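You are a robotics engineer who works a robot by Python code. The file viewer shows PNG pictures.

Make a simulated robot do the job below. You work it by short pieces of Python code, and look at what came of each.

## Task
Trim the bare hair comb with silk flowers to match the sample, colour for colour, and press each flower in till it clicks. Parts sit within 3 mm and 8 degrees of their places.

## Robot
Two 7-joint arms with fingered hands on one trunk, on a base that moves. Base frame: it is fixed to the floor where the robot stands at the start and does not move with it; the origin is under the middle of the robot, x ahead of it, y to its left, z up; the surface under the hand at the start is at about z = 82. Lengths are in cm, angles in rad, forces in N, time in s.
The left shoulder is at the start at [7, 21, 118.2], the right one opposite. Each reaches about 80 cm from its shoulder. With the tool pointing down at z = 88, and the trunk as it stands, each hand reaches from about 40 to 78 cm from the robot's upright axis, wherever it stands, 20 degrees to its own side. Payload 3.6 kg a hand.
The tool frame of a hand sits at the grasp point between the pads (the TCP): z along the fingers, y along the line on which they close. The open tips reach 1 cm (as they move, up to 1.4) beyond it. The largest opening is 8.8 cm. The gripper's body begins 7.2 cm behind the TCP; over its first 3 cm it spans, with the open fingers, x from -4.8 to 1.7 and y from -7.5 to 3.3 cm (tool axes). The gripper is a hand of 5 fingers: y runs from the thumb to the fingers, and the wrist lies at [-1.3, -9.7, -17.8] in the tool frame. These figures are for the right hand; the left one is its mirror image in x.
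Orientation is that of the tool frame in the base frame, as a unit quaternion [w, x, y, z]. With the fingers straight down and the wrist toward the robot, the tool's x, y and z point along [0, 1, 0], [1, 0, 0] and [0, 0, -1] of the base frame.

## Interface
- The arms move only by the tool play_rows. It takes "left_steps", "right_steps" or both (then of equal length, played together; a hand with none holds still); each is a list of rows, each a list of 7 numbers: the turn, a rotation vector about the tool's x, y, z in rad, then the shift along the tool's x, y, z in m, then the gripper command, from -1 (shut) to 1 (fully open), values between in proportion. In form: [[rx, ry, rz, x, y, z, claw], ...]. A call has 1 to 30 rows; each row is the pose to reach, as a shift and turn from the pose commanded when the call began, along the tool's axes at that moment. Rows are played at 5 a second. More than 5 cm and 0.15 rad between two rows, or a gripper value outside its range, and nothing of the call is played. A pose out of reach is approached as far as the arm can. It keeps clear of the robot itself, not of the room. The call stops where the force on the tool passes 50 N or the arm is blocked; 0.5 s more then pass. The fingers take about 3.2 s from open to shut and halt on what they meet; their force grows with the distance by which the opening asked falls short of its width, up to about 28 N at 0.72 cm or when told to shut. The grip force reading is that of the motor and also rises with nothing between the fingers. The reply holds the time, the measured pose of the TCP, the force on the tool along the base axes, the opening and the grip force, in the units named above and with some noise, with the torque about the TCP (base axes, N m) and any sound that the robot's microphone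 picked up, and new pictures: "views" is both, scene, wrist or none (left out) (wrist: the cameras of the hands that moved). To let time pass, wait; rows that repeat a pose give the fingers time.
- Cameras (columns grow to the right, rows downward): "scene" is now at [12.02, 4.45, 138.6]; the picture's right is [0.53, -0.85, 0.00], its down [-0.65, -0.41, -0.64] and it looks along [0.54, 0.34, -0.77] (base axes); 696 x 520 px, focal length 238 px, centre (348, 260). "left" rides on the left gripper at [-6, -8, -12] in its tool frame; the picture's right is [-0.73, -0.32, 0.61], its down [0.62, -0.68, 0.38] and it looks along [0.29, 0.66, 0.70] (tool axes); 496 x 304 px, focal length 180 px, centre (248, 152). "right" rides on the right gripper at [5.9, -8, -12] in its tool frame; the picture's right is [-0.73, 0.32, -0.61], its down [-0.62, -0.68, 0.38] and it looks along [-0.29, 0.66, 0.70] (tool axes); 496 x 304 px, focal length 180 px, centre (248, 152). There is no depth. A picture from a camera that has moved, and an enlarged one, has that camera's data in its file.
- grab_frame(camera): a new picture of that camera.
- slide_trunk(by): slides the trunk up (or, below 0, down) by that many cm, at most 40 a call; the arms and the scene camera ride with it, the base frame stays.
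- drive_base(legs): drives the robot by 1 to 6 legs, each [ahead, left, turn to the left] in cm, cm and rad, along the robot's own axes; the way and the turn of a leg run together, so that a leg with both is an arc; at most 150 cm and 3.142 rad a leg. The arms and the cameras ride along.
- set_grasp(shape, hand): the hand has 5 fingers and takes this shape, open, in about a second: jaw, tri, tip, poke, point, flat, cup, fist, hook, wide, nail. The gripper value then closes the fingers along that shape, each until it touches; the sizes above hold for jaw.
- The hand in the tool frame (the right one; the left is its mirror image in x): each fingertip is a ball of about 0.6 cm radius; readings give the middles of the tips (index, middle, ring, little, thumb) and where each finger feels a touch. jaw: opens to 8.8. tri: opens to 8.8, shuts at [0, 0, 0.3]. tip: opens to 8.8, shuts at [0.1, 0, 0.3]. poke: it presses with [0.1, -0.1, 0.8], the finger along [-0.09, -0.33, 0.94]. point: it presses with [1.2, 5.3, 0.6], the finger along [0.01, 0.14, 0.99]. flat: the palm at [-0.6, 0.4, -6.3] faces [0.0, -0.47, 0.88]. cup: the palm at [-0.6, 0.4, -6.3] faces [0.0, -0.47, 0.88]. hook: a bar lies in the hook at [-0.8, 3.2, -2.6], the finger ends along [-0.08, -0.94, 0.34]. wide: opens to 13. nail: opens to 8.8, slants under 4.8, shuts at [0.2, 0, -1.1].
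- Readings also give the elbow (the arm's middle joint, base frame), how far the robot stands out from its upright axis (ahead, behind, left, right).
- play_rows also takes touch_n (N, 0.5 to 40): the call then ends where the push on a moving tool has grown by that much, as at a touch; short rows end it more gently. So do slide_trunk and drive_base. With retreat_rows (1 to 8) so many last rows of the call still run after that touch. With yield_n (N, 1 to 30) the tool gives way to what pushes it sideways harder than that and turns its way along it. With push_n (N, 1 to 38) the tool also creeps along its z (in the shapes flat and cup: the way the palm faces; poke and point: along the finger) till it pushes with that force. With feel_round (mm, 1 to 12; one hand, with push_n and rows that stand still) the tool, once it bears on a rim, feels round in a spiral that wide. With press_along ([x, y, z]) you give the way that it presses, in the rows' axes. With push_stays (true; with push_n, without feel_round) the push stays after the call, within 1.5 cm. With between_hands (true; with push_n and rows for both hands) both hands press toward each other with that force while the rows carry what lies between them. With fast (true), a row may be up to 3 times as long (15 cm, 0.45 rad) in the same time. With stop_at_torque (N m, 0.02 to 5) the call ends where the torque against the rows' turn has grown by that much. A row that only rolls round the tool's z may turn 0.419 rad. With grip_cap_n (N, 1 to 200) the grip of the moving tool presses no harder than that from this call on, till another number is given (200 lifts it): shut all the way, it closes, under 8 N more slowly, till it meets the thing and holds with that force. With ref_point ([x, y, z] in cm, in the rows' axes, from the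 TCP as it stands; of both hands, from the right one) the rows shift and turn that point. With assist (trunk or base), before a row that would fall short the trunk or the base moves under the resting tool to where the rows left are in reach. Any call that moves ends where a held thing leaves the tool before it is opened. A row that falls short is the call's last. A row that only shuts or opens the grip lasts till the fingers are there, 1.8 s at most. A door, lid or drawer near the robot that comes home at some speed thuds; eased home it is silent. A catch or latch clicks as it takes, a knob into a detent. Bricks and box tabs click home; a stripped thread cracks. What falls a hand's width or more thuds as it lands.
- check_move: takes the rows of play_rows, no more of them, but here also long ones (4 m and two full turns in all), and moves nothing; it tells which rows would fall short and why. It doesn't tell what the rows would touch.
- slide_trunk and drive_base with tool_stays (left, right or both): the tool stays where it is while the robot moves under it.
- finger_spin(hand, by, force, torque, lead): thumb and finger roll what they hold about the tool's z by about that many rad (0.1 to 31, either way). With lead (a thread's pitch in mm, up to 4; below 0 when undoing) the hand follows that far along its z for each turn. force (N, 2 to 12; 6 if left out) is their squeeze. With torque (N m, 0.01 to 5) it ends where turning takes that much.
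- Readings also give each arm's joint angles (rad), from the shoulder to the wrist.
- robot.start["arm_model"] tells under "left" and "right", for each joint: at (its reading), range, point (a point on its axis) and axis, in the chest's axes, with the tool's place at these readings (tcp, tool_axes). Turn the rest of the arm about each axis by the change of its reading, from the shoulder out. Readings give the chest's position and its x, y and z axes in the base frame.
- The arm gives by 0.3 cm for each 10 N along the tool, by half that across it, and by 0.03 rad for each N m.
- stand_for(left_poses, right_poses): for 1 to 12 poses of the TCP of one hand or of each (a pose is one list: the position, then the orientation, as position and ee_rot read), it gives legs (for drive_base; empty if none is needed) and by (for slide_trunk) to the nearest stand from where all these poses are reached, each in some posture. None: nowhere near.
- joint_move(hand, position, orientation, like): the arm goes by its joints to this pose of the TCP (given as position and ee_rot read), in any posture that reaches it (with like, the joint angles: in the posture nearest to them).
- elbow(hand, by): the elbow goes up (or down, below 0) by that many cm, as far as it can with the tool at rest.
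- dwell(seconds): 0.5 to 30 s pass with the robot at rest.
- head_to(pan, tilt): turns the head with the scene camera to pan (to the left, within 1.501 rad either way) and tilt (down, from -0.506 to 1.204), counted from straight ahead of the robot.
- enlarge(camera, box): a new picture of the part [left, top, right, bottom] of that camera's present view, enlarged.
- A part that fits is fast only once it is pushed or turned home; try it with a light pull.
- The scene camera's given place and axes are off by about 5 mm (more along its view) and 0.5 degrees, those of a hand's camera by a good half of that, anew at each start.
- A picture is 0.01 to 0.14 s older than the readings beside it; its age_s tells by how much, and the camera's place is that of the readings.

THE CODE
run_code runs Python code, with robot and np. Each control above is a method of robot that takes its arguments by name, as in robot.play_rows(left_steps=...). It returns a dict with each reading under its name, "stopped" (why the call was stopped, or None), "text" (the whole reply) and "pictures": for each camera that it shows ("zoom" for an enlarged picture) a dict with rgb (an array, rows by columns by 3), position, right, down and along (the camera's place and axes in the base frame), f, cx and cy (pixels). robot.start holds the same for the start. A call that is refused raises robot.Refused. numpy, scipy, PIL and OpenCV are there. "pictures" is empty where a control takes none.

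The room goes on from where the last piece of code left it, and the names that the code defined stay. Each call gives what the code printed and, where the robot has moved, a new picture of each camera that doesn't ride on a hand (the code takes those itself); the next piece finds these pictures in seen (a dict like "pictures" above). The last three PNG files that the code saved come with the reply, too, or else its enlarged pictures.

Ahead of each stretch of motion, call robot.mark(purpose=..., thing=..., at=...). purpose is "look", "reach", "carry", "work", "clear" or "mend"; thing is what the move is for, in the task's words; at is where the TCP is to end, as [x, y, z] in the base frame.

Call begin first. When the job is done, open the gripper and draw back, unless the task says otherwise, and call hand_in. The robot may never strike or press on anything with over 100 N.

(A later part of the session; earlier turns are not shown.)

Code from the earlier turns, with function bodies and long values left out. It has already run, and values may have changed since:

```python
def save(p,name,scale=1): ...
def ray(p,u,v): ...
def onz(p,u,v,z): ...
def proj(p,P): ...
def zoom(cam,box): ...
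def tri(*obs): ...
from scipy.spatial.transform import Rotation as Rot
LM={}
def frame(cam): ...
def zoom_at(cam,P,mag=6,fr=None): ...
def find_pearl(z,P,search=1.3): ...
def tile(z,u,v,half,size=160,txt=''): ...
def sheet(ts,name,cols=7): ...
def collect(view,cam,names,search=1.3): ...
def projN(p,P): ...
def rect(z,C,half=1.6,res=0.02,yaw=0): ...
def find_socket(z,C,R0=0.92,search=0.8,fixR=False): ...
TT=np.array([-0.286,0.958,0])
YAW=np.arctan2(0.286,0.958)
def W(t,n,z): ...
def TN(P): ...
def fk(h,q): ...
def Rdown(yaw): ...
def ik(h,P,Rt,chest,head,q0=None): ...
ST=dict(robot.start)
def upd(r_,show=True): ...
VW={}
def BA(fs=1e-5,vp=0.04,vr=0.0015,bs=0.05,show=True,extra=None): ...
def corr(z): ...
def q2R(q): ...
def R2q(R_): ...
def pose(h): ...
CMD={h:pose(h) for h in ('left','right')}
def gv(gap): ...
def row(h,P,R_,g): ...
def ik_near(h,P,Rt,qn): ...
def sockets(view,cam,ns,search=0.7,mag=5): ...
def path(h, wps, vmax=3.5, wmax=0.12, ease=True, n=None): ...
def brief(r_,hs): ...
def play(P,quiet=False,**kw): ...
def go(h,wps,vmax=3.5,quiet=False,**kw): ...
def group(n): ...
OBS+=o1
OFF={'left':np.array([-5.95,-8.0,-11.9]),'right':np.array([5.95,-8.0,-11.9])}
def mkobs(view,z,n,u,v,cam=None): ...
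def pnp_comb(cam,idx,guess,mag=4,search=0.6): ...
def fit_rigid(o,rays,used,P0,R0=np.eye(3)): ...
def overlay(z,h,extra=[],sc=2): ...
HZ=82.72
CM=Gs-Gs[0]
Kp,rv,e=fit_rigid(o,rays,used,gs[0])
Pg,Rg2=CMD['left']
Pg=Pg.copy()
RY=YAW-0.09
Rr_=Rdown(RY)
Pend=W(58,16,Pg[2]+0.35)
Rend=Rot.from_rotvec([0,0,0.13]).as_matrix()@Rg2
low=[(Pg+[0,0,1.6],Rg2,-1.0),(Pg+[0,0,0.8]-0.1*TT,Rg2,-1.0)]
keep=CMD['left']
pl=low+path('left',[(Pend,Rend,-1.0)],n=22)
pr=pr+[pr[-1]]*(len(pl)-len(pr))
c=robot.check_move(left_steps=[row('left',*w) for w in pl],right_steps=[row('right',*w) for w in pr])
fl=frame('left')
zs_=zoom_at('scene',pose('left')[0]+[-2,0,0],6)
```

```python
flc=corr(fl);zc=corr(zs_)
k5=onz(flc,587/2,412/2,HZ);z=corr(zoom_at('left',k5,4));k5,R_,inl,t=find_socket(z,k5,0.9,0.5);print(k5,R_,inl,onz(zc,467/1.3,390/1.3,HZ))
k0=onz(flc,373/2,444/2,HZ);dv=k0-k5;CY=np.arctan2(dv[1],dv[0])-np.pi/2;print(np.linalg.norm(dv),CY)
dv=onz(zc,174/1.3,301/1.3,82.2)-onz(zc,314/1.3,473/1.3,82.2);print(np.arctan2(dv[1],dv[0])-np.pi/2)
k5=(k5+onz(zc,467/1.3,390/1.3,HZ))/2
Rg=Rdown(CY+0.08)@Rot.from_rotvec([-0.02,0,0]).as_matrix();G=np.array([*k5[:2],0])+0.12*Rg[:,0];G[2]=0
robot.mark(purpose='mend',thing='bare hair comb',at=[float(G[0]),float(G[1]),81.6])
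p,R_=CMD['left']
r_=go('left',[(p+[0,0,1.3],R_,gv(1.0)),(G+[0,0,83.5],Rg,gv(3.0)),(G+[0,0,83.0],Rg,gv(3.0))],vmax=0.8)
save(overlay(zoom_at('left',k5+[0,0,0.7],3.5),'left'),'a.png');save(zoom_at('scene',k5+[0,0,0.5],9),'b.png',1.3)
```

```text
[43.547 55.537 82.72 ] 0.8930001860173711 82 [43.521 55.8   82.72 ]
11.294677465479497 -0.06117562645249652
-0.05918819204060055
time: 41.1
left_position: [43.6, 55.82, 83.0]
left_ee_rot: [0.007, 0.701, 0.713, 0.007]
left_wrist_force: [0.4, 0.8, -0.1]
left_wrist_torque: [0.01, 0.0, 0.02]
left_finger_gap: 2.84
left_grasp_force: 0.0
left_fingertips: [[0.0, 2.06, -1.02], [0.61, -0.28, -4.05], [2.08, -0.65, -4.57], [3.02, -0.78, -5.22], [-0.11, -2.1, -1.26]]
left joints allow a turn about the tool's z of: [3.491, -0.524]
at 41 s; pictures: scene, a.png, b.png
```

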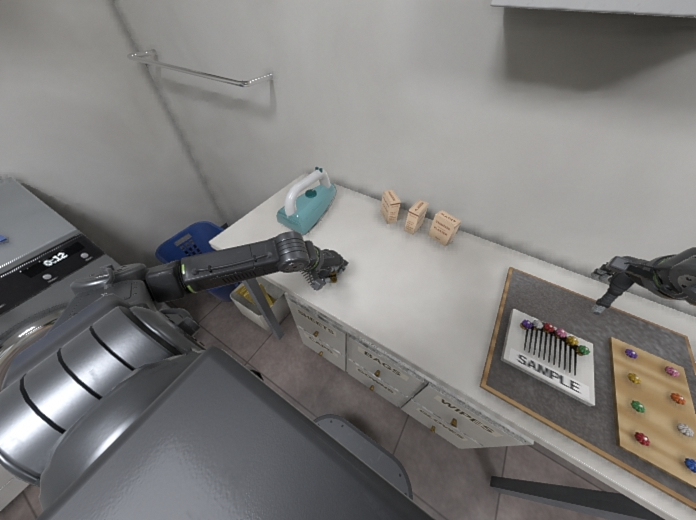

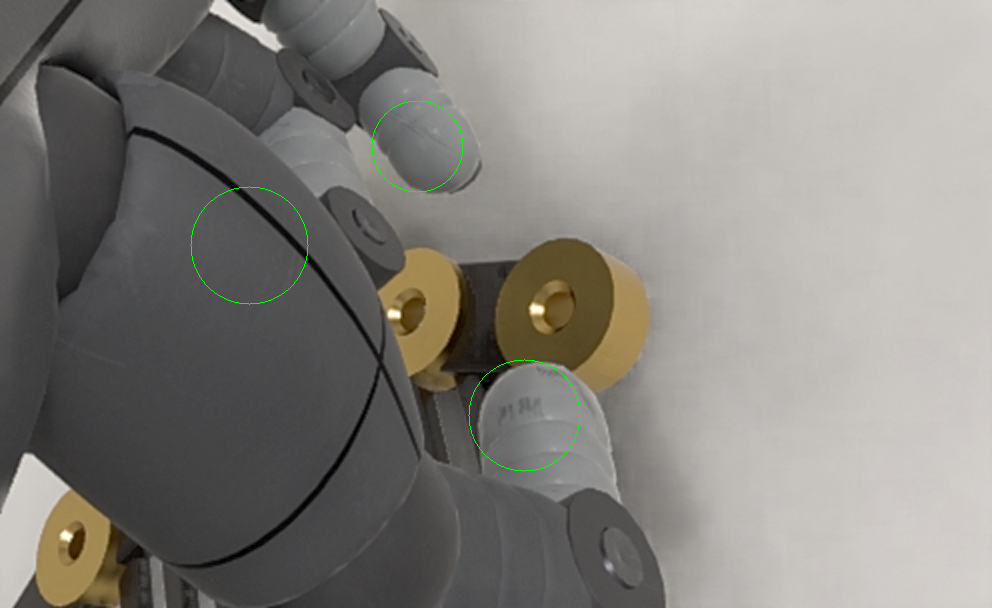

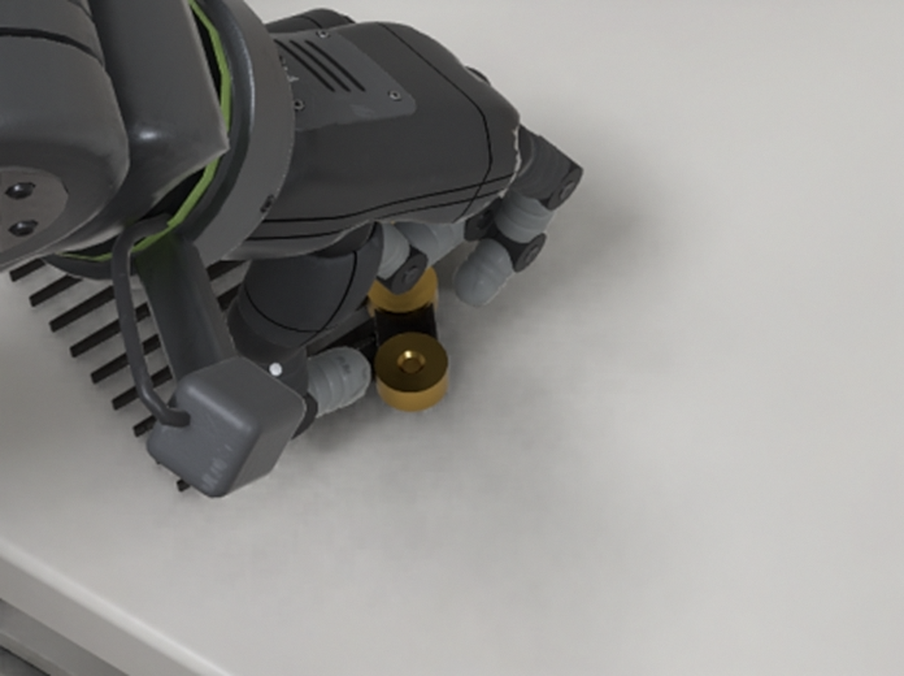

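```python
def camtcp(h):
    f_=frame(h);return f_['position']-pose(h)[1]@OFF[h]
z=corr(zoom_at('left',k5,4));Q,R_,inl,t=find_socket(z,k5,0.9,0.5);rel=Rg.T@(Q-camtcp('left'));print(rel,R_,inl)
sh=Rg@np.array([rel[0]+0.08,rel[1]-0.05,0]);sh[2]=0;print(sh)
assert np.linalg.norm(sh)<0.6
G=G+sh
r_=play({'left':[(G+[0,0,z_],Rg,gv(3.0)) for z_ in (82.6,82.1,81.8)]},quiet=True)
r_=play({'left':[(*CMD['left'],gv(3.0))]*5},push_n=3)
if ST['left_wrist_force'][2]>1.2:
    r_=play({'left':[(*CMD['left'],-1.0)]*3},push_n=3,grip_cap_n=6)
save(overlay(zoom_at('left',k5,3.5),'left'),'a.png');save(zoom_at('scene',k5+[0,0,0.5],9),'b.png',1.3)
```

```text
[-0.228 -0.283  0.254] 0.890441793399918 72
[-0.33  -0.155  0.   ]
time: 43.7
left_position: [43.27, 55.72, 81.43]
left_ee_rot: [0.007, 0.7, 0.714, 0.007]
left_wrist_force: [-0.9, 1.0, 3.4]
left_mean force: [-0.17, 0.16, 1.63]
left_wrist_torque: [0.03, 0.0, -0.06]
left_finger_gap: 2.96
left_grasp_force: 0.0
left_fingertips: [[-0.07, 1.99, -1.16], [0.61, -0.28, -4.05], [2.08, -0.65, -4.57], [3.02, -0.78, -5.22], [-0.11, -2.1, -1.26]]
left_touch: [[-0.42, 1.84, -0.52], -, -, -, [0.02, -2.06, -0.52]]
left joints allow a turn about the tool's z of: [3.491, -0.698]
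time: 45.8
left_position: [43.25, 55.69, 81.41]
left_ee_rot: [0.007, 0.7, 0.714, 0.007]
left_wrist_force: [-0.1, 0.7, 4.0]
left_mean force: [0.23, 0.18, 3.1]
left_wrist_torque: [0.0, 0.01, 0.05]
left_finger_gap: 1.36
left_grasp_force: 6.0
left_fingertips: [[-0.23, 1.12, -1.11], [0.68, -0.35, -4.69], [1.95, -0.59, -5.33], [3.04, -0.73, -5.71], [-0.15, -1.41, -1.21]]
left_touch: [[-0.1, 0.74, -0.61], -, -, -, [0.04, -1.17, -0.71]]
left joints allow a turn about the tool's z of: [3.491, -0.698]
at 46 s; pictures: scene, a.png, b.png
```

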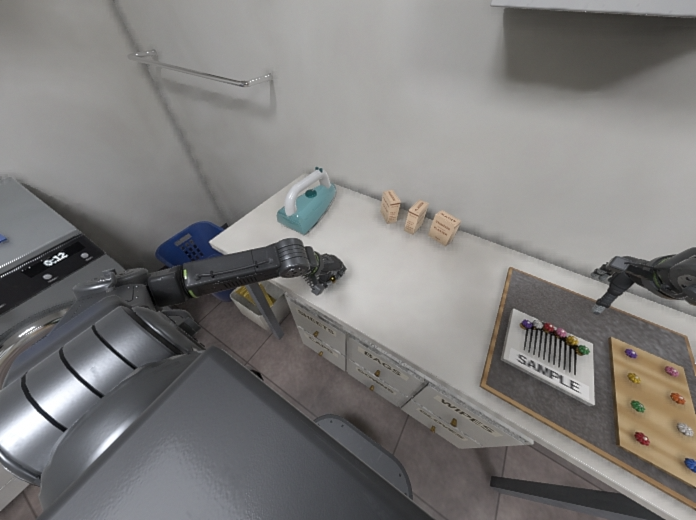

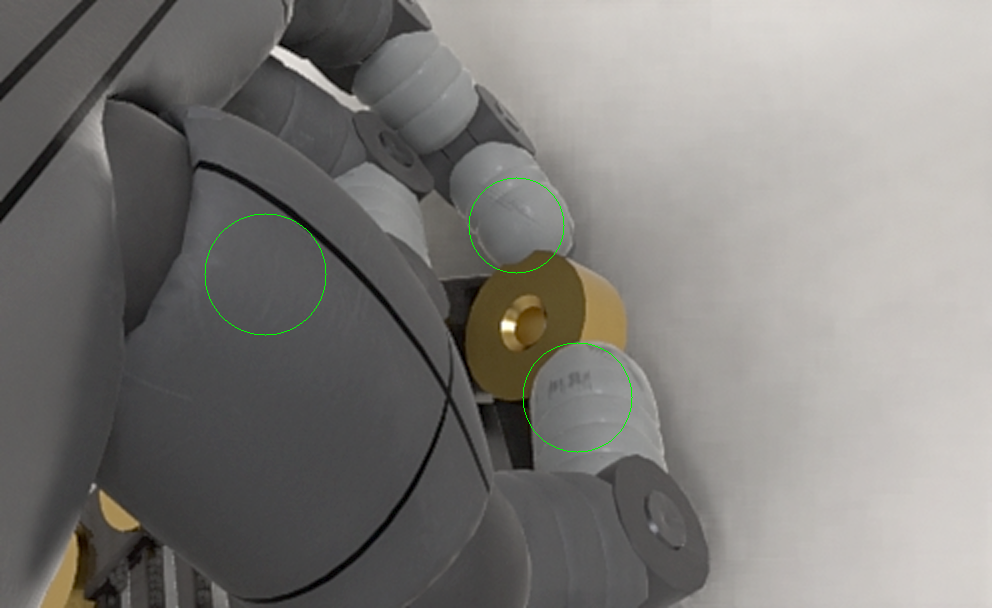

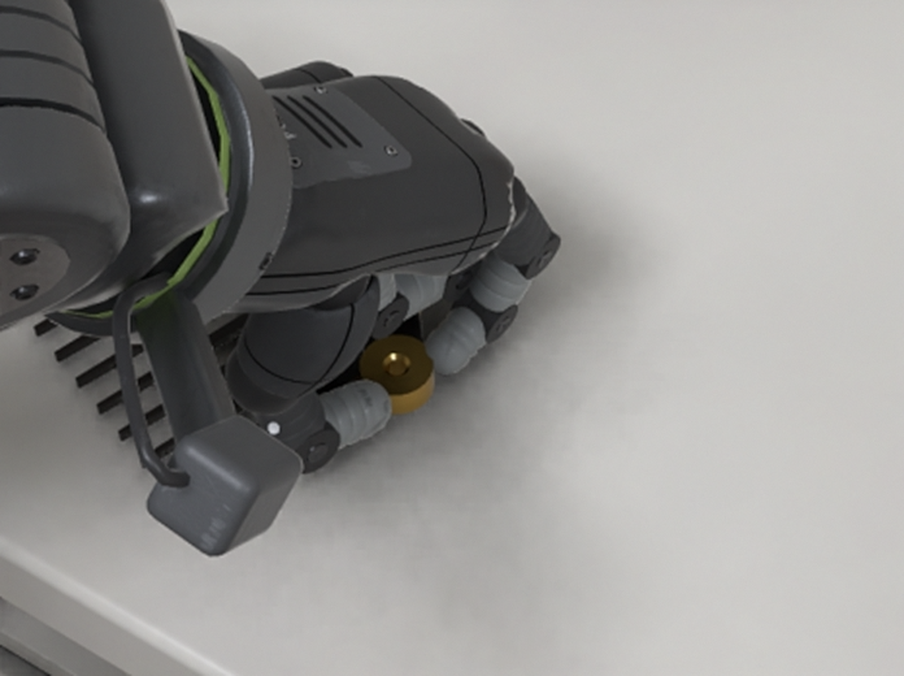

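```python
Pg,Rg2=CMD['left'];Pg=Pg.copy()
Pend=W(51,15,Pg[2]+0.6);Rend=Rot.from_rotvec([0,0,0.35]).as_matrix()@Rg2
low=[(Pg+[0,0,0.3],Rg2,-1.0),(Pg+[0,0,0.6],Rg2,-1.0)]
keep=CMD['left'];CMD['left']=(Pg+[0,0,0.6],Rg2);pl=low+path('left',[(Pend,Rend,-1.0)],n=20)+[(Pend-[0,0,0.2],Rend,-1.0),(Pend-[0,0,0.35],Rend,-1.0)];CMD['left']=keep
pr=path('right',[(LM['f_purple']+[0,0,8],Rr_,1.0)],n=10);pr=pr+[pr[-1]]*(len(pl)-len(pr))
c=robot.check_move(left_steps=[row('left',*w) for w in pl],right_steps=[row('right',*w) for w in pr]);print(c['text'])
if 'every row is in reach' in c['text']:
    robot.mark(purpose='carry',thing='bare hair comb',at=[float(x) for x in pl[-1][0]])
    r_=play({'left':pl,'right':pr});print(ST['left_joint angles'],ST['right_joint angles'])
    save(frame('left'),'a.png',2);save(frame('right'),'b.png',2)
```

```text
every row is in reach
left fingertips at the last pose, as now bent (base frame): [[59.3, 24.7, 82.8], [57.6, 25.0, 86.5], [56.8, 26.1, 87.0], [56.3, 27.0, 87.4], [56.8, 23.7, 82.9]]
right fingertips at the last pose, as now bent (base frame): [[84.5, -3.3, 92.8], [84.9, -4.6, 92.7], [85.1, -6.0, 93.0], [85.2, -7.3, 94.6], [74.9, -5.7, 92.9]]
time: 52.0
left_position: [58.37, 24.49, 81.78]
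left_ee_rot: [0.009, 0.568, 0.823, 0.01]
left_wrist_force: [0.0, 0.9, -0.3]
left_wrist_torque: [0.0, -0.01, -0.02]
left_finger_gap: 1.21
left_grasp_force: 6.5
left_fingertips: [[-0.3, 1.13, -1.04], [0.74, -0.18, -4.94], [2.11, -0.41, -5.5], [3.09, -0.35, -6.01], [-0.22, -1.42, -1.06]]
left_touch: [[0.04, 0.73, -0.54], -, -, -, [0.0, -0.95, -0.71]]
right_position: [79.8, -4.67, 92.89]
right_ee_rot: [-0.002, 0.631, 0.776, -0.001]
right_wrist_force: [-0.3, -0.4, 0.5]
right_wrist_torque: [0.04, 0.0, -0.02]
right_finger_gap: 8.77
right_grasp_force: 0.0
right_fingertips: [[0.45, 4.95, 0.22], [-0.96, 4.96, 0.31], [-2.36, 5.02, 0.05], [-3.54, 4.87, -1.6], [0.0, -4.98, 0.04]]
left joints allow a turn about the tool's z of: [1.222, -1.047]
right joints allow a turn about the tool's z of: [1.571, -0.175]
[1.311, 0.122, -1.885, 1.628, 0.595, -1.379, 1.852] [1.714, 1.07, -2.016, 1.426, -1.831, 0.696, -2.513]
at 52 s; pictures: scene, a.png, b.png
```

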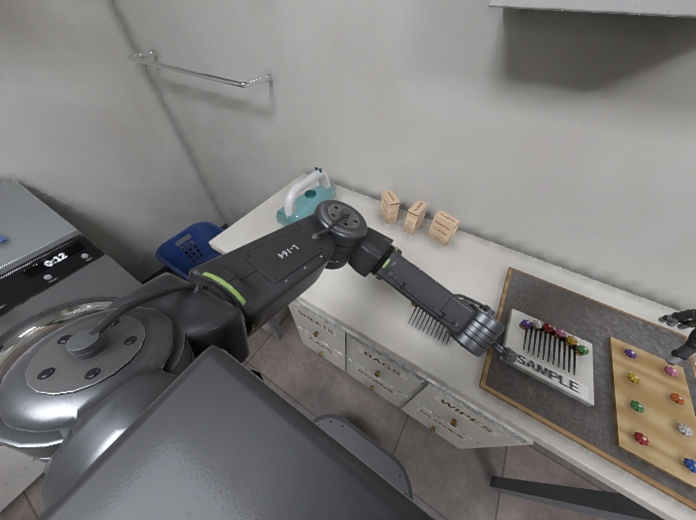

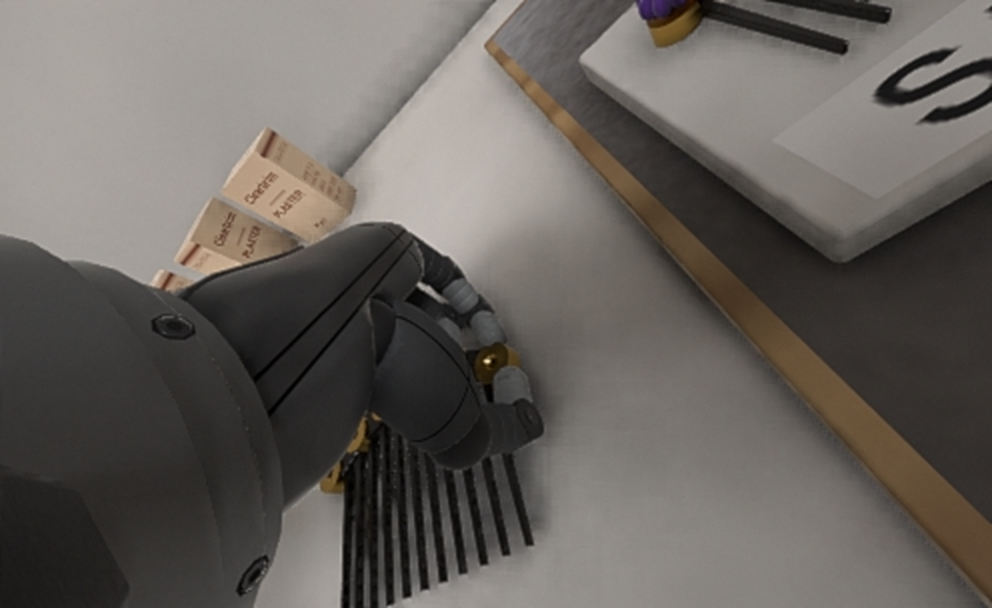

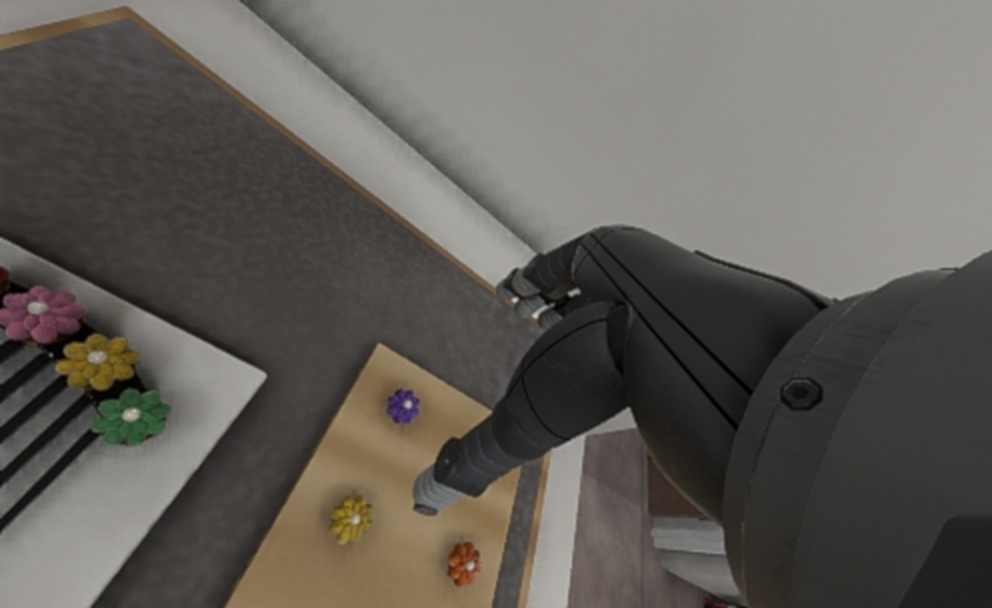

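```python
o,ts=collect('5right','right',['s_pink','s_yellow','s_green','f_purple','f_yellow','f_orange'],0.9);sheet(ts,'a.png',6);OBS+=o
EX=lambda L_:[(L_['g0'][2]-HZ)/0.05]
BA(vp=0.07,show=False,extra=EX);print({k:v for k,v in LM.items() if k[0] in 'fs'})
p,R_=CMD['left'];camR=np.array([[-0.726,-0.324,0.607],[0.624,-0.681,0.383],[0.289,0.656,0.697]]).T
for yaw,pit,P in [(-35,35,W(83,8,87.5)),(-30,25,W(83,8,86.5)),(-40,30,W(84,10,87))]:
    Rp=Rdown(YAW+np.radians(yaw))@Rot.from_rotvec([-np.radians(pit),0,0]).as_matrix();C=P+Rp@OFF['left'];A=Rp@camR
    cam=dict(position=C,right=A[:,0],down=A[:,1],along=A[:,2],f=180,cx=248,cy=152)
    print(TN(C),Rp[:,2],proj(cam,W(62,15,83)),proj(cam,W(51,15,83)),proj(cam,W(17,20,88)))
    print(robot.check_move(left_steps=[row('left',p+[0,0,4],R_,0),row('left',P,Rp,0)])['text'])
```

```text
cost 24.4 nobs 87 rms cm 0.0052 base [ 0.008 -0.006 -0.   ]
scene [ 0.326 -0.418  0.476] [-0.26   0.53  -0.065] 0.0 sd [0.173 0.171 0.145]
left [-0.115  0.159 -0.266] [ 0.002 -0.093  0.114] -0.0 sd [0.153 0.155 0.124]
right [ 0.151  0.076 -0.072] [-0.03   0.054  0.269] -0.0 sd [0.163 0.172 0.166]
{'s_purple': array([68.336, 13.969, 86.316]), 's_white': array([69.55 , 12.607, 86.721]), 's_red': array([71.359, 10.176, 86.315]), 's_pink': array([72.048,  7.831, 86.315]), 's_yellow': array([72.125,  5.382, 86.313]), 's_green': array([71.572,  3.001, 86.317]), 'f_purple': array([79.823, -4.796, 85.011]), 'f_pink': array([ 81.797, -11.531,  85.01 ]), 'f_yellow': array([74.055, -6.494, 85.009]), 'f_orange': array([ 76.036, -13.223,  85.009]), 'f_green': array([68.275, -8.179, 85.01 ]), 'f_white': array([ 69.637, -14.058,  84.8  ]), 'f_red': array([62.512, -9.866, 85.01 ]), 'f_blue': array([ 64.488, -16.599,  85.009])}
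[85.763 -6.372 92.659] [ 0.544 -0.181 -0.819] [337.598 100.793] [367.785  62.816] [396.646 -15.829]
every row is in reach
left fingertips at the last pose, as now bent (base frame): [[42.6, 52.8, 88.9], [39.8, 54.8, 91.4], [39.8, 56.2, 91.8], [39.8, 57.3, 92.2], [40.6, 53.5, 87.6]]
[83.95  -5.61  93.904] [ 0.411 -0.098 -0.906] [333.138  74.231] [368.374  27.72 ] [410.629 -80.701]
every row is in reach
left fingertips at the last pose, as now bent (base frame): [[42.9, 52.7, 87.9], [40.4, 54.4, 90.8], [40.4, 55.8, 91.3], [40.3, 56.9, 91.7], [40.7, 53.4, 86.9]]
[87.682 -3.691 93.306] [ 0.459 -0.198 -0.866] [331.317  88.745] [355.395  52.399] [371.86  -18.933]
left hand would fall short: row 2 (row 2: joint 7 at its end (1 is at the shoulder); short by 0.8 cm and 0.017 rad; another posture of the arm reaches the last pose; with assist the robot looks for a place from which the rows are in reach)
left fingertips at the last pose, as now bent (base frame): [[44.3, 54.2, 88.4], [41.9, 56.4, 91.1], [42.1, 57.8, 91.6], [42.2, 58.9, 92.0], [42.3, 55.2, 87.2]]
at 52 s; pictures: scene, a.png
```

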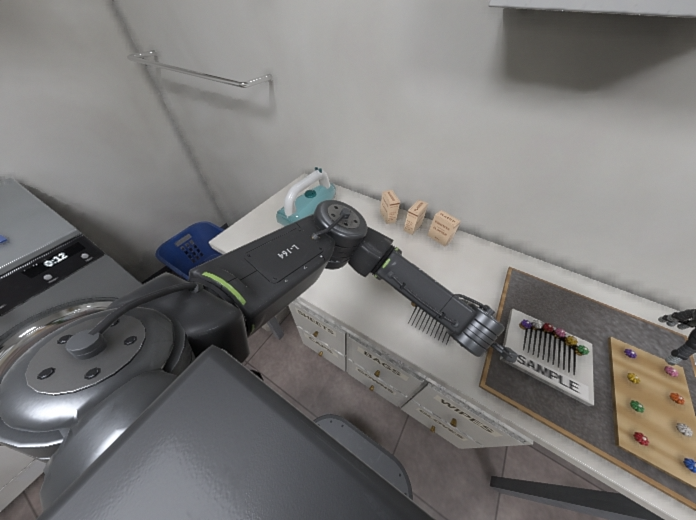

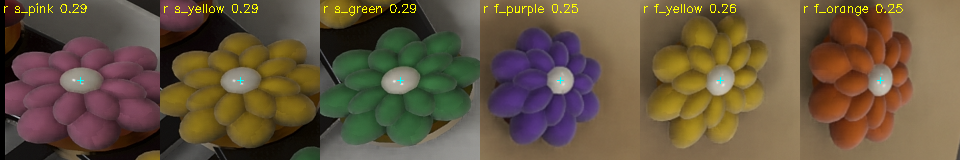

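```python
PL=W(83,8,87.5);RL=Rdown(YAW-np.radians(35))@Rot.from_rotvec([-np.radians(35),0,0]).as_matrix()
p,R_=CMD['left']
robot.mark(purpose='clear',thing='bare hair comb',at=[float(x) for x in PL])
r_=play({'left':[(p-[0,0,0.12],R_,-1.0),(p-[0,0,0.12],R_,gv(3.0))]},quiet=True);print(ST['left_finger_gap'],ST.get('left_touch') if 'left_touch' in r_ else None)
assert ST['left_finger_gap']>2.3
F=LM['f_purple'];Rr_=Rdown(RY)@Rot.from_rotvec([-0.02,0,0]).as_matrix();OPEN=gv(3.3)
robot.mark(purpose='reach',thing='purple silk flower',at=[float(F[0]),float(F[1]),83.3])
upd(robot.set_grasp(shape='nail',hand='right'),False)
p,R_=CMD['left'];up=[(p+[0,0,z_],R_,gv(3.0)) for z_ in (0.7,1.9,3.2)]
keep=CMD['left'];CMD['left']=up[-1][:2];pl=up+path('left',[(p+[0,0,5]+3*TT,R_,gv(3.0)),(PL,RL,gv(3.0))],n=15);CMD['left']=keep
G=np.array([F[0],F[1],0])-0.08*Rdown(RY)[:,0]
pr=path('right',[(G+[0,0,87.5],Rr_,OPEN),(G+[0,0,85.5],Rr_,OPEN)],n=len(pl));pr=[(a,b,OPEN) for a,b,_ in pr]
r_=play({'left':pl,'right':pr});print(ST['left_joint angles'],ST['right_joint angles'])
save(frame('left'),'a.png',2);save(overlay(zoom_at('right',F+[0,0,0.5],3.5),'right'),'b.png')
```

```text
2.89 None
time: 59.6
left_position: [42.41, 53.15, 87.54]
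left_ee_rot: [0.245, 0.774, 0.558, 0.174]
left_wrist_force: [-0.2, -0.6, 0.6]
left_wrist_torque: [-0.01, 0.0, 0.0]
left_finger_gap: 2.89
left_grasp_force: 0.2
left_fingertips: [[-0.13, 2.17, -1.0], [0.72, -0.39, -4.01], [2.11, -0.62, -4.77], [3.1, -0.74, -5.16], [-0.1, -2.14, -1.07]]
right_position: [79.71, -4.78, 85.5]
right_ee_rot: [0.006, 0.635, 0.772, 0.007]
right_wrist_force: [-0.7, -0.3, -0.4]
right_wrist_torque: [0.03, 0.01, 0.0]
right_finger_gap: 3.2
right_grasp_force: 0.1
right_fingertips: [[0.08, 2.19, -1.03], [-0.77, -0.26, -3.96], [-2.1, -0.6, -4.61], [-3.13, -0.73, -5.19], [0.11, -2.27, -1.22]]
left joints allow a turn about the tool's z of: [0.0, -1.745]
right joints allow a turn about the tool's z of: [1.745, 0.0]
[1.155, 1.522, -1.967, 2.135, -1.588, -0.372, 2.717] [1.55, 1.012, -2.044, 1.337, -1.957, 0.517, -2.386]
at 60 s; pictures: scene, a.png, b.png
```

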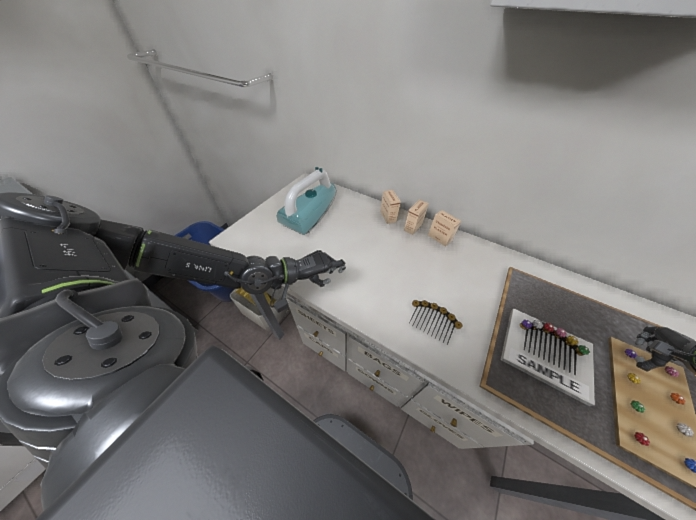

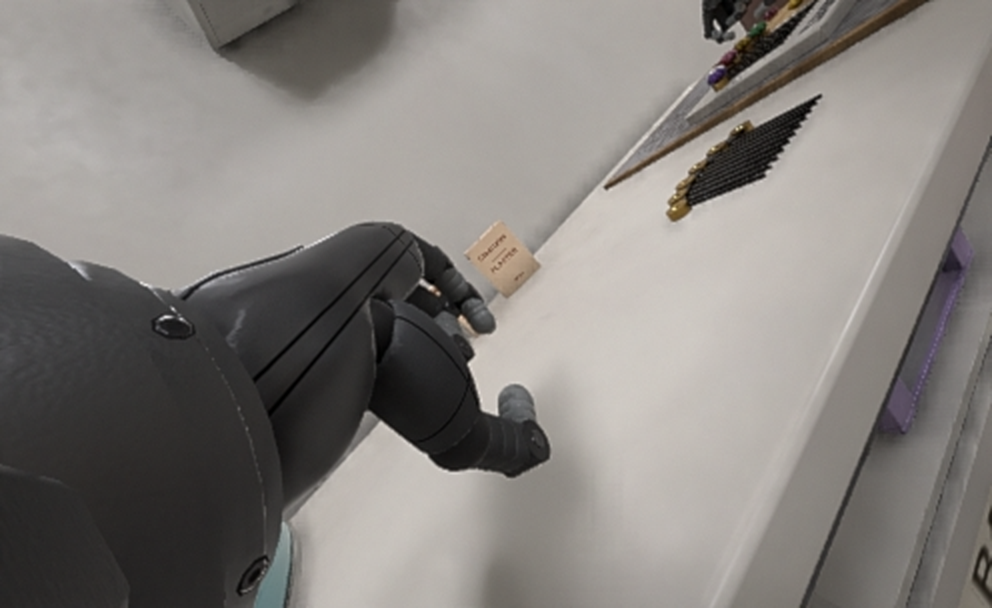

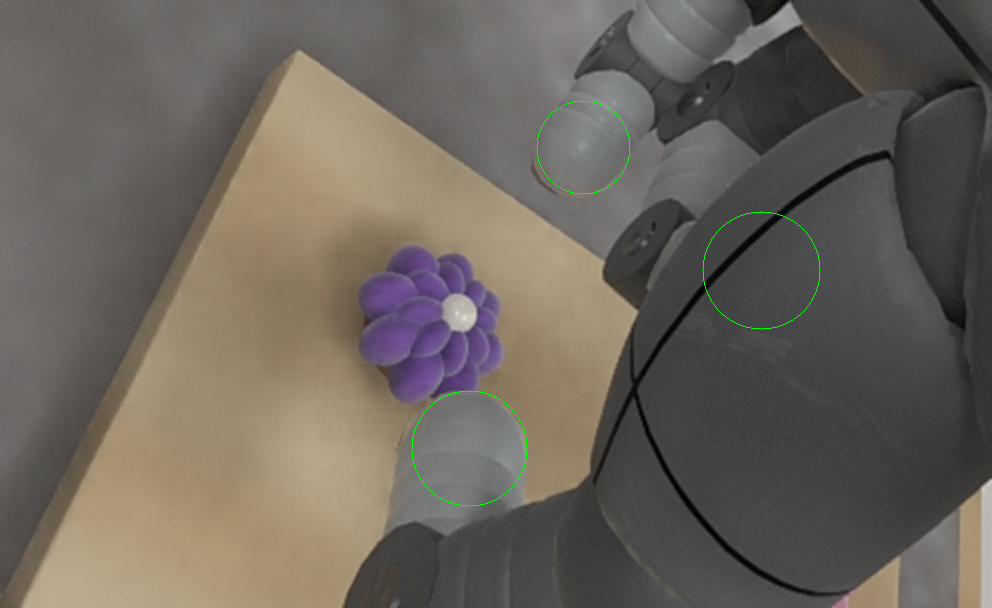

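```python
o,ts=collect('6right','right',['f_purple','f_yellow'],0.7);OBS+=o
fs_=frame('scene');fs_['cam']='scene';fs_=corr(fs_)
a,b=onz(fs_,415.5,302,HZ),onz(fs_,459,324.5,HZ)
def comb_from(a,b):
    d0=CM[5]-CM[0];d1=b-a;ang=np.arctan2(d1[1],d1[0])-np.arctan2(d0[1],d0[0]);Q=Rot.from_rotvec([0,0,ang]).apply(CM);return Q-(Q[0]+Q[5])/2+(a+b)/2
KN=[f'k{i}' for i in range(6)]
for n,P in zip(KN,comb_from(a,b)): LM[n]=P
o1,t1,_=sockets('6scene','scene',KN);OBS+=o1
for n,Q in _.items(): LM[n]=Q
o2,t2,_=sockets('6left','left',KN,search=0.9,mag=7)
o3,t3=collect('6left','left',['s_purple','s_red','s_green'],0.8);o4,t4=collect('6scene','scene',['s_purple','s_red','s_green','f_yellow','f_red'],0.8)
sheet(ts+t1+t2+t3+t4,'a.png',8)
save(zoom_at('left',LM['k2'],5),'b.png',2)
```

```text
scene k0 [-0.097 -0.111  0.   ] 0.897 80
scene k1 [-0.093 -0.1    0.   ] 0.904 73
scene k2 [-0.069 -0.085  0.   ] 0.903 67
scene k3 [-0.044 -0.083  0.   ] 0.905 70
scene k4 [-0.021 -0.085  0.   ] 0.904 75
scene k5 [ 0.007 -0.09   0.   ] 0.898 85
left k0 [-0.29   0.096  0.   ] 0.891 57
left k1 [-0.297  0.137  0.   ] 0.887 67
left k2 [-0.331  0.176  0.   ] 0.89 68
left k3 [-0.368  0.238  0.   ] 0.887 72
left k4 [-0.377  0.286  0.   ] 0.886 74
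left k5 [-0.372  0.311  0.   ] 0.885 70
at 60 s; pictures: a.png, b.png
```

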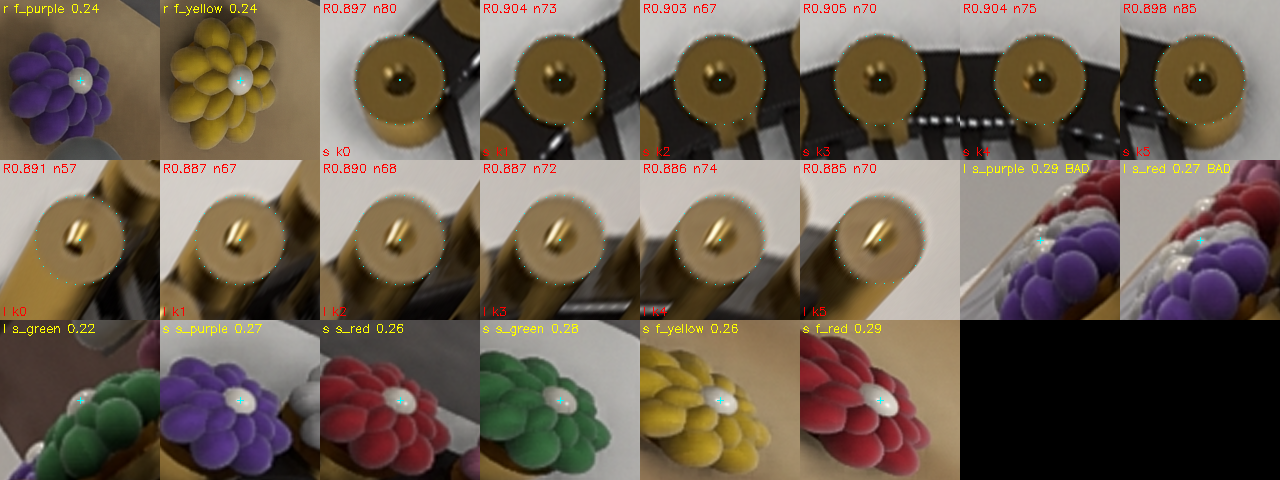

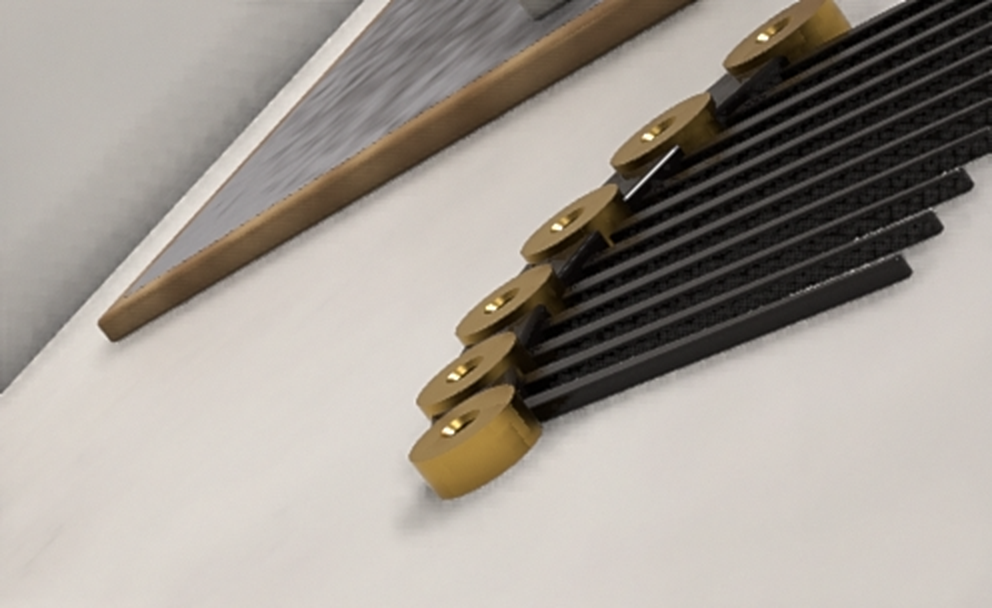

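```python
OBS+=o2+o4;BA(vp=0.07,show=False,extra=EX);print([LM[k] for k in KN],LM['f_purple'],VW['6right'],VW['6left'])
FZ=LM['f_purple'][2]
def pearl_rel(P,search=0.7):
    z=corr(zoom_at('right',P,5));u,v,rad,sc=find_pearl(z,P,search);Q=onz(z,u,v,P[2]);s_=z['f']/((Q-z['position'])@z['along'])
    return Q,z,(u,v),tile(z,u,v,1.6*s_,200,f'{rad:.2f} {sc:.0f}')
Q,z,uv,t=pearl_rel(LM['f_purple']);rel=Rdown(RY).T@(Q-camtcp('right'));print(rel,camtcp('right'),CMD['right'][0])
sh=Rdown(RY)@np.array([rel[0]-0.08,rel[1]+0.05,0]);print(sh);assert np.linalg.norm(sh)<0.5
G=CMD['right'][0]+sh;G[2]=0
r_=play({'right':[(G+[0,0,z_],Rr_,OPEN) for z_ in (85.0,84.3,83.8,83.6)]},quiet=True,touch_n=4)
r_=play({'right':[(*CMD['right'],OPEN)]*5},push_n=3)
save(overlay(zoom_at('right',F,3.5),'right'),'a.png')
```

```text
cost 27.4 nobs 106 rms cm 0.005 base [ 0.007 -0.008 -0.   ]
scene [ 0.364 -0.447  0.483] [-0.266  0.516 -0.085] 0.0 sd [0.154 0.151 0.129]
left [-0.129  0.167 -0.265] [ 0.047 -0.111  0.075] -0.0 sd [0.128 0.118 0.093]
right [ 0.185  0.044 -0.063] [-0.041  0.038  0.253] -0.0 sd [0.139 0.152 0.151]
[array([54.929, 35.453, 82.71 ]), array([56.664, 33.758, 82.71 ]), array([57.916, 31.67 , 82.71 ]), array([58.595, 29.333, 82.707]), array([58.653, 26.898, 82.707]), array([58.09 , 24.532, 82.708])] [79.83  -4.775 85.054] [ 0.028 -0.001  0.023  0.     0.    -0.   ] [-0.032 -0.006 -0.007  0.    -0.    -0.001]
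[0.064 0.09  0.418] [79.722 -4.877 85.472] [79.839 -4.875 85.5  ]
[0.141 0.012 0.   ]
time: 62.5
right_position: [79.86, -4.92, 83.47]
right_ee_rot: [0.005, 0.634, 0.773, 0.007]
right_wrist_force: [-0.1, 0.3, 3.6]
right_mean force: [0.22, -0.32, 2.27]
right_wrist_torque: [-0.03, 0.02, -0.07]
right_finger_gap: 3.3
right_grasp_force: 0.1
right_fingertips: [[0.11, 2.3, -1.15], [-0.77, -0.26, -3.96], [-2.1, -0.6, -4.61], [-3.13, -0.73, -5.19], [0.11, -2.27, -1.22]]
right_touch: [[0.34, 1.96, -0.47], -, -, -, [0.02, -2.11, -0.47]]
right joints allow a turn about the tool's z of: [1.745, 0.0]
at 63 s; pictures: scene, a.png
```

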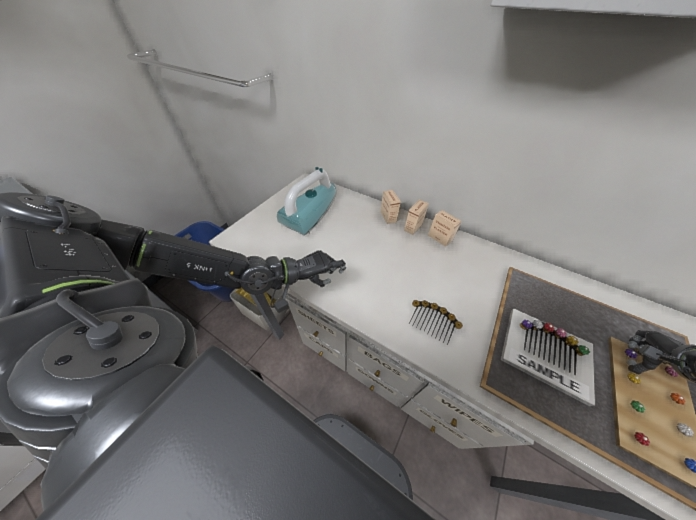

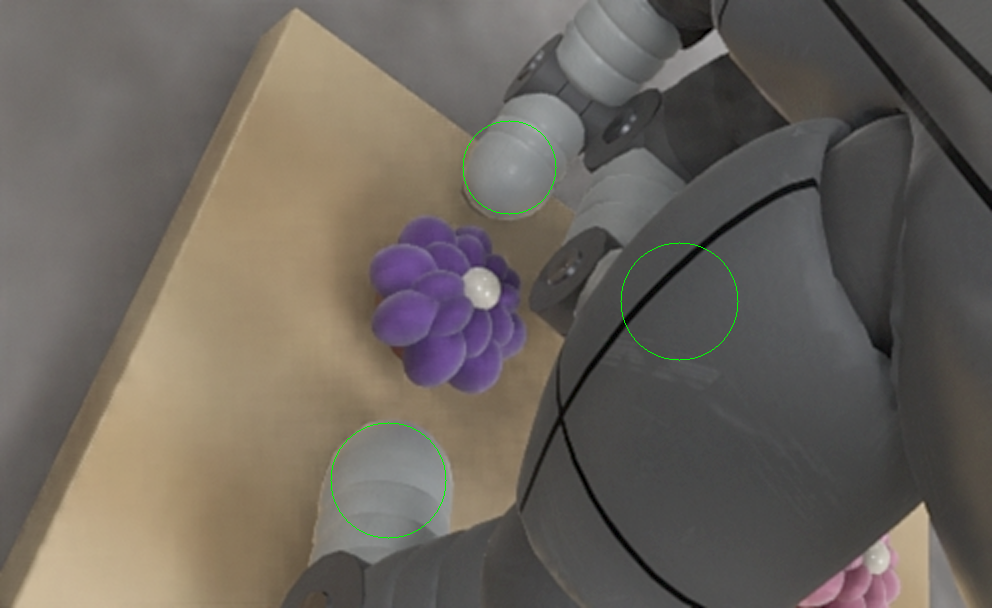

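```python
def intool(Q): return pose('right')[1].T@(Q-camtcp('right'))
Q,z,uv,t0=pearl_rel(LM['f_purple']);print('pearl in tool',intool(Q),Q);z_before=z
o,_=collect('7right','right',['f_purple','f_yellow'],0.7);OBS+=o
assert abs(intool(Q)[0]-0.08)<0.25
r_=play({'right':[(*CMD['right'],-1.0)]*3},push_n=3,grip_cap_n=5)
Q,z,uv,t1=pearl_rel(LM['f_purple']);print('pearl in tool',intool(Q),Q)
save(overlay(zoom_at('right',F,4),'right'),'a.png');save(zoom_at('scene',F,14),'b.png')
```

```text
pearl in tool [ 0.14   0.101 -1.66 ] [79.941 -4.727 85.054]
time: 65.0
right_position: [79.86, -4.94, 83.44]
right_ee_rot: [0.006, 0.635, 0.773, 0.008]
right_wrist_force: [-0.2, 0.1, 4.7]
right_mean force: [0.84, -0.2, 3.3]
right_wrist_torque: [0.01, 0.04, 0.0]
right_finger_gap: 1.66
right_grasp_force: 4.6
right_fingertips: [[0.32, 1.34, -1.1], [-0.73, -0.26, -4.61], [-2.13, -0.48, -5.27], [-3.11, -0.47, -5.76], [0.19, -1.54, -1.22]]
right_touch: [[0.32, 1.06, -0.85], -, -, -, [0.03, -1.17, -0.98]]
right joints allow a turn about the tool's z of: [1.745, 0.0]
pearl in tool [ 0.163 -0.025 -1.678] [79.814 -4.761 85.054]
at 65 s; pictures: scene, a.png, b.png
```

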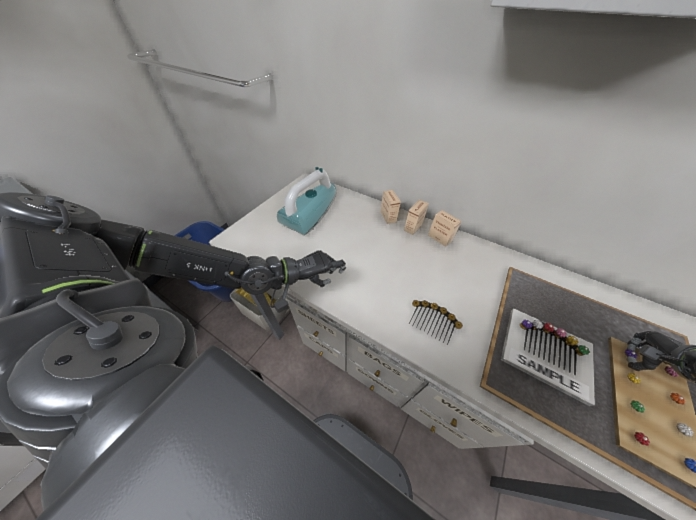

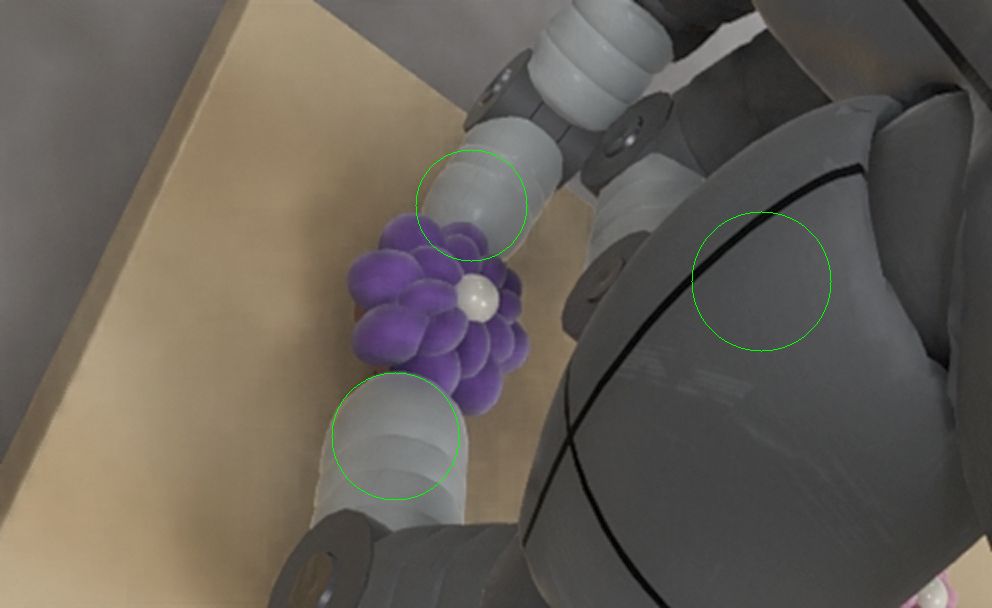

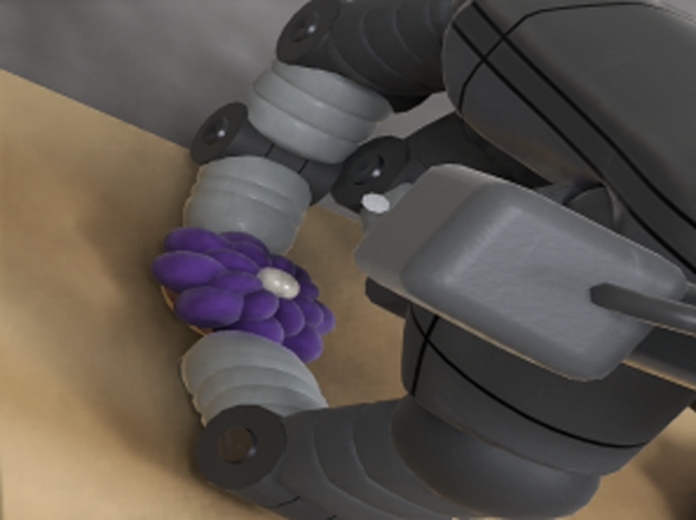

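```python
K0=LM['k0'];robot.mark(purpose='carry',thing='purple silk flower',at=[float(K0[0]),float(K0[1]),82.3])
z_grip=z;uv_grip=uv
p,R_=CMD['right'];r_=play({'right':[(p+[0,0,z_],R_,-1.0) for z_ in (0.3,0.9,1.7,2.5,3.3)]})
PT=np.array([0.16,-0.03,-1.68])
def held_guess(): return camtcp('right')+pose('right')[1]@PT
Q,z,uv,t2=pearl_rel(held_guess());print('pearl in tool',intool(Q))
ts=[t0,t1,t2]
if np.linalg.norm(intool(Q)-PT)<0.3 and ST['right_finger_gap']>1.2:
    T=K0-Rr_@np.array([0.16,-0.03,0]);T[2]=84.3;p=CMD['right'][0];d=(T-p);d[2]=0;d/=np.linalg.norm(d)
    a=p+4*d;a[2]=89.5;b=T-12*d;b[2]=89.3;c=T-2*d;c[2]=85.5
    r_=go('right',[(a,Rr_,-1.0),(b,Rr_,-1.0),(c,Rr_,-1.0),(T,Rr_,-1.0)],vmax=3.2)
    Q,z,uv,t3=pearl_rel(held_guess());print('pearl in tool',intool(Q));ts.append(t3)
    save(zoom_at('left',K0+[0,0,1.3],7),'c.png',2)
sheet(ts,'a.png',4);save(zoom_at('right',held_guess()-[0,0,1.5],3.5),'b.png',2)
```

```text
time: 66.4
right_position: [79.84, -4.84, 86.47]
right_ee_rot: [0.006, 0.635, 0.773, 0.007]
right_wrist_force: [0.4, 0.8, 0.1]
right_wrist_torque: [-0.04, 0.01, -0.01]
right_finger_gap: 1.58
right_grasp_force: 5.2
right_fingertips: [[0.26, 1.29, -1.02], [-0.67, -0.35, -4.8], [-2.15, -0.49, -5.37], [-3.11, -0.47, -5.76], [0.19, -1.54, -1.22]]
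right_touch: [[0.33, 0.94, -1.1], -, -, -, [0.12, -1.09, -1.26]]
right joints allow a turn about the tool's z of: [1.745, 0.0]
pearl in tool [ 0.207 -0.079 -1.681]
time: 71.0
right_position: [54.76, 35.34, 84.09]
right_ee_rot: [0.005, 0.631, 0.775, 0.007]
right_wrist_force: [0.0, 0.0, 0.2]
right_wrist_torque: [-0.01, 0.0, 0.0]
right_finger_gap: 1.57
right_grasp_force: 4.9
right_fingertips: [[0.26, 1.29, -1.02], [-0.67, -0.35, -4.8], [-2.15, -0.49, -5.37], [-3.11, -0.47, -5.76], [0.27, -1.56, -1.01]]
right_touch: [[0.31, 1.02, -0.94], -, -, -, [0.19, -1.09, -1.05]]
right joints allow a turn about the tool's z of: [1.222, -1.222]
pearl in tool [ 0.227 -0.078 -1.681]
at 71 s; pictures: scene, c.png, a.png, b.png
```

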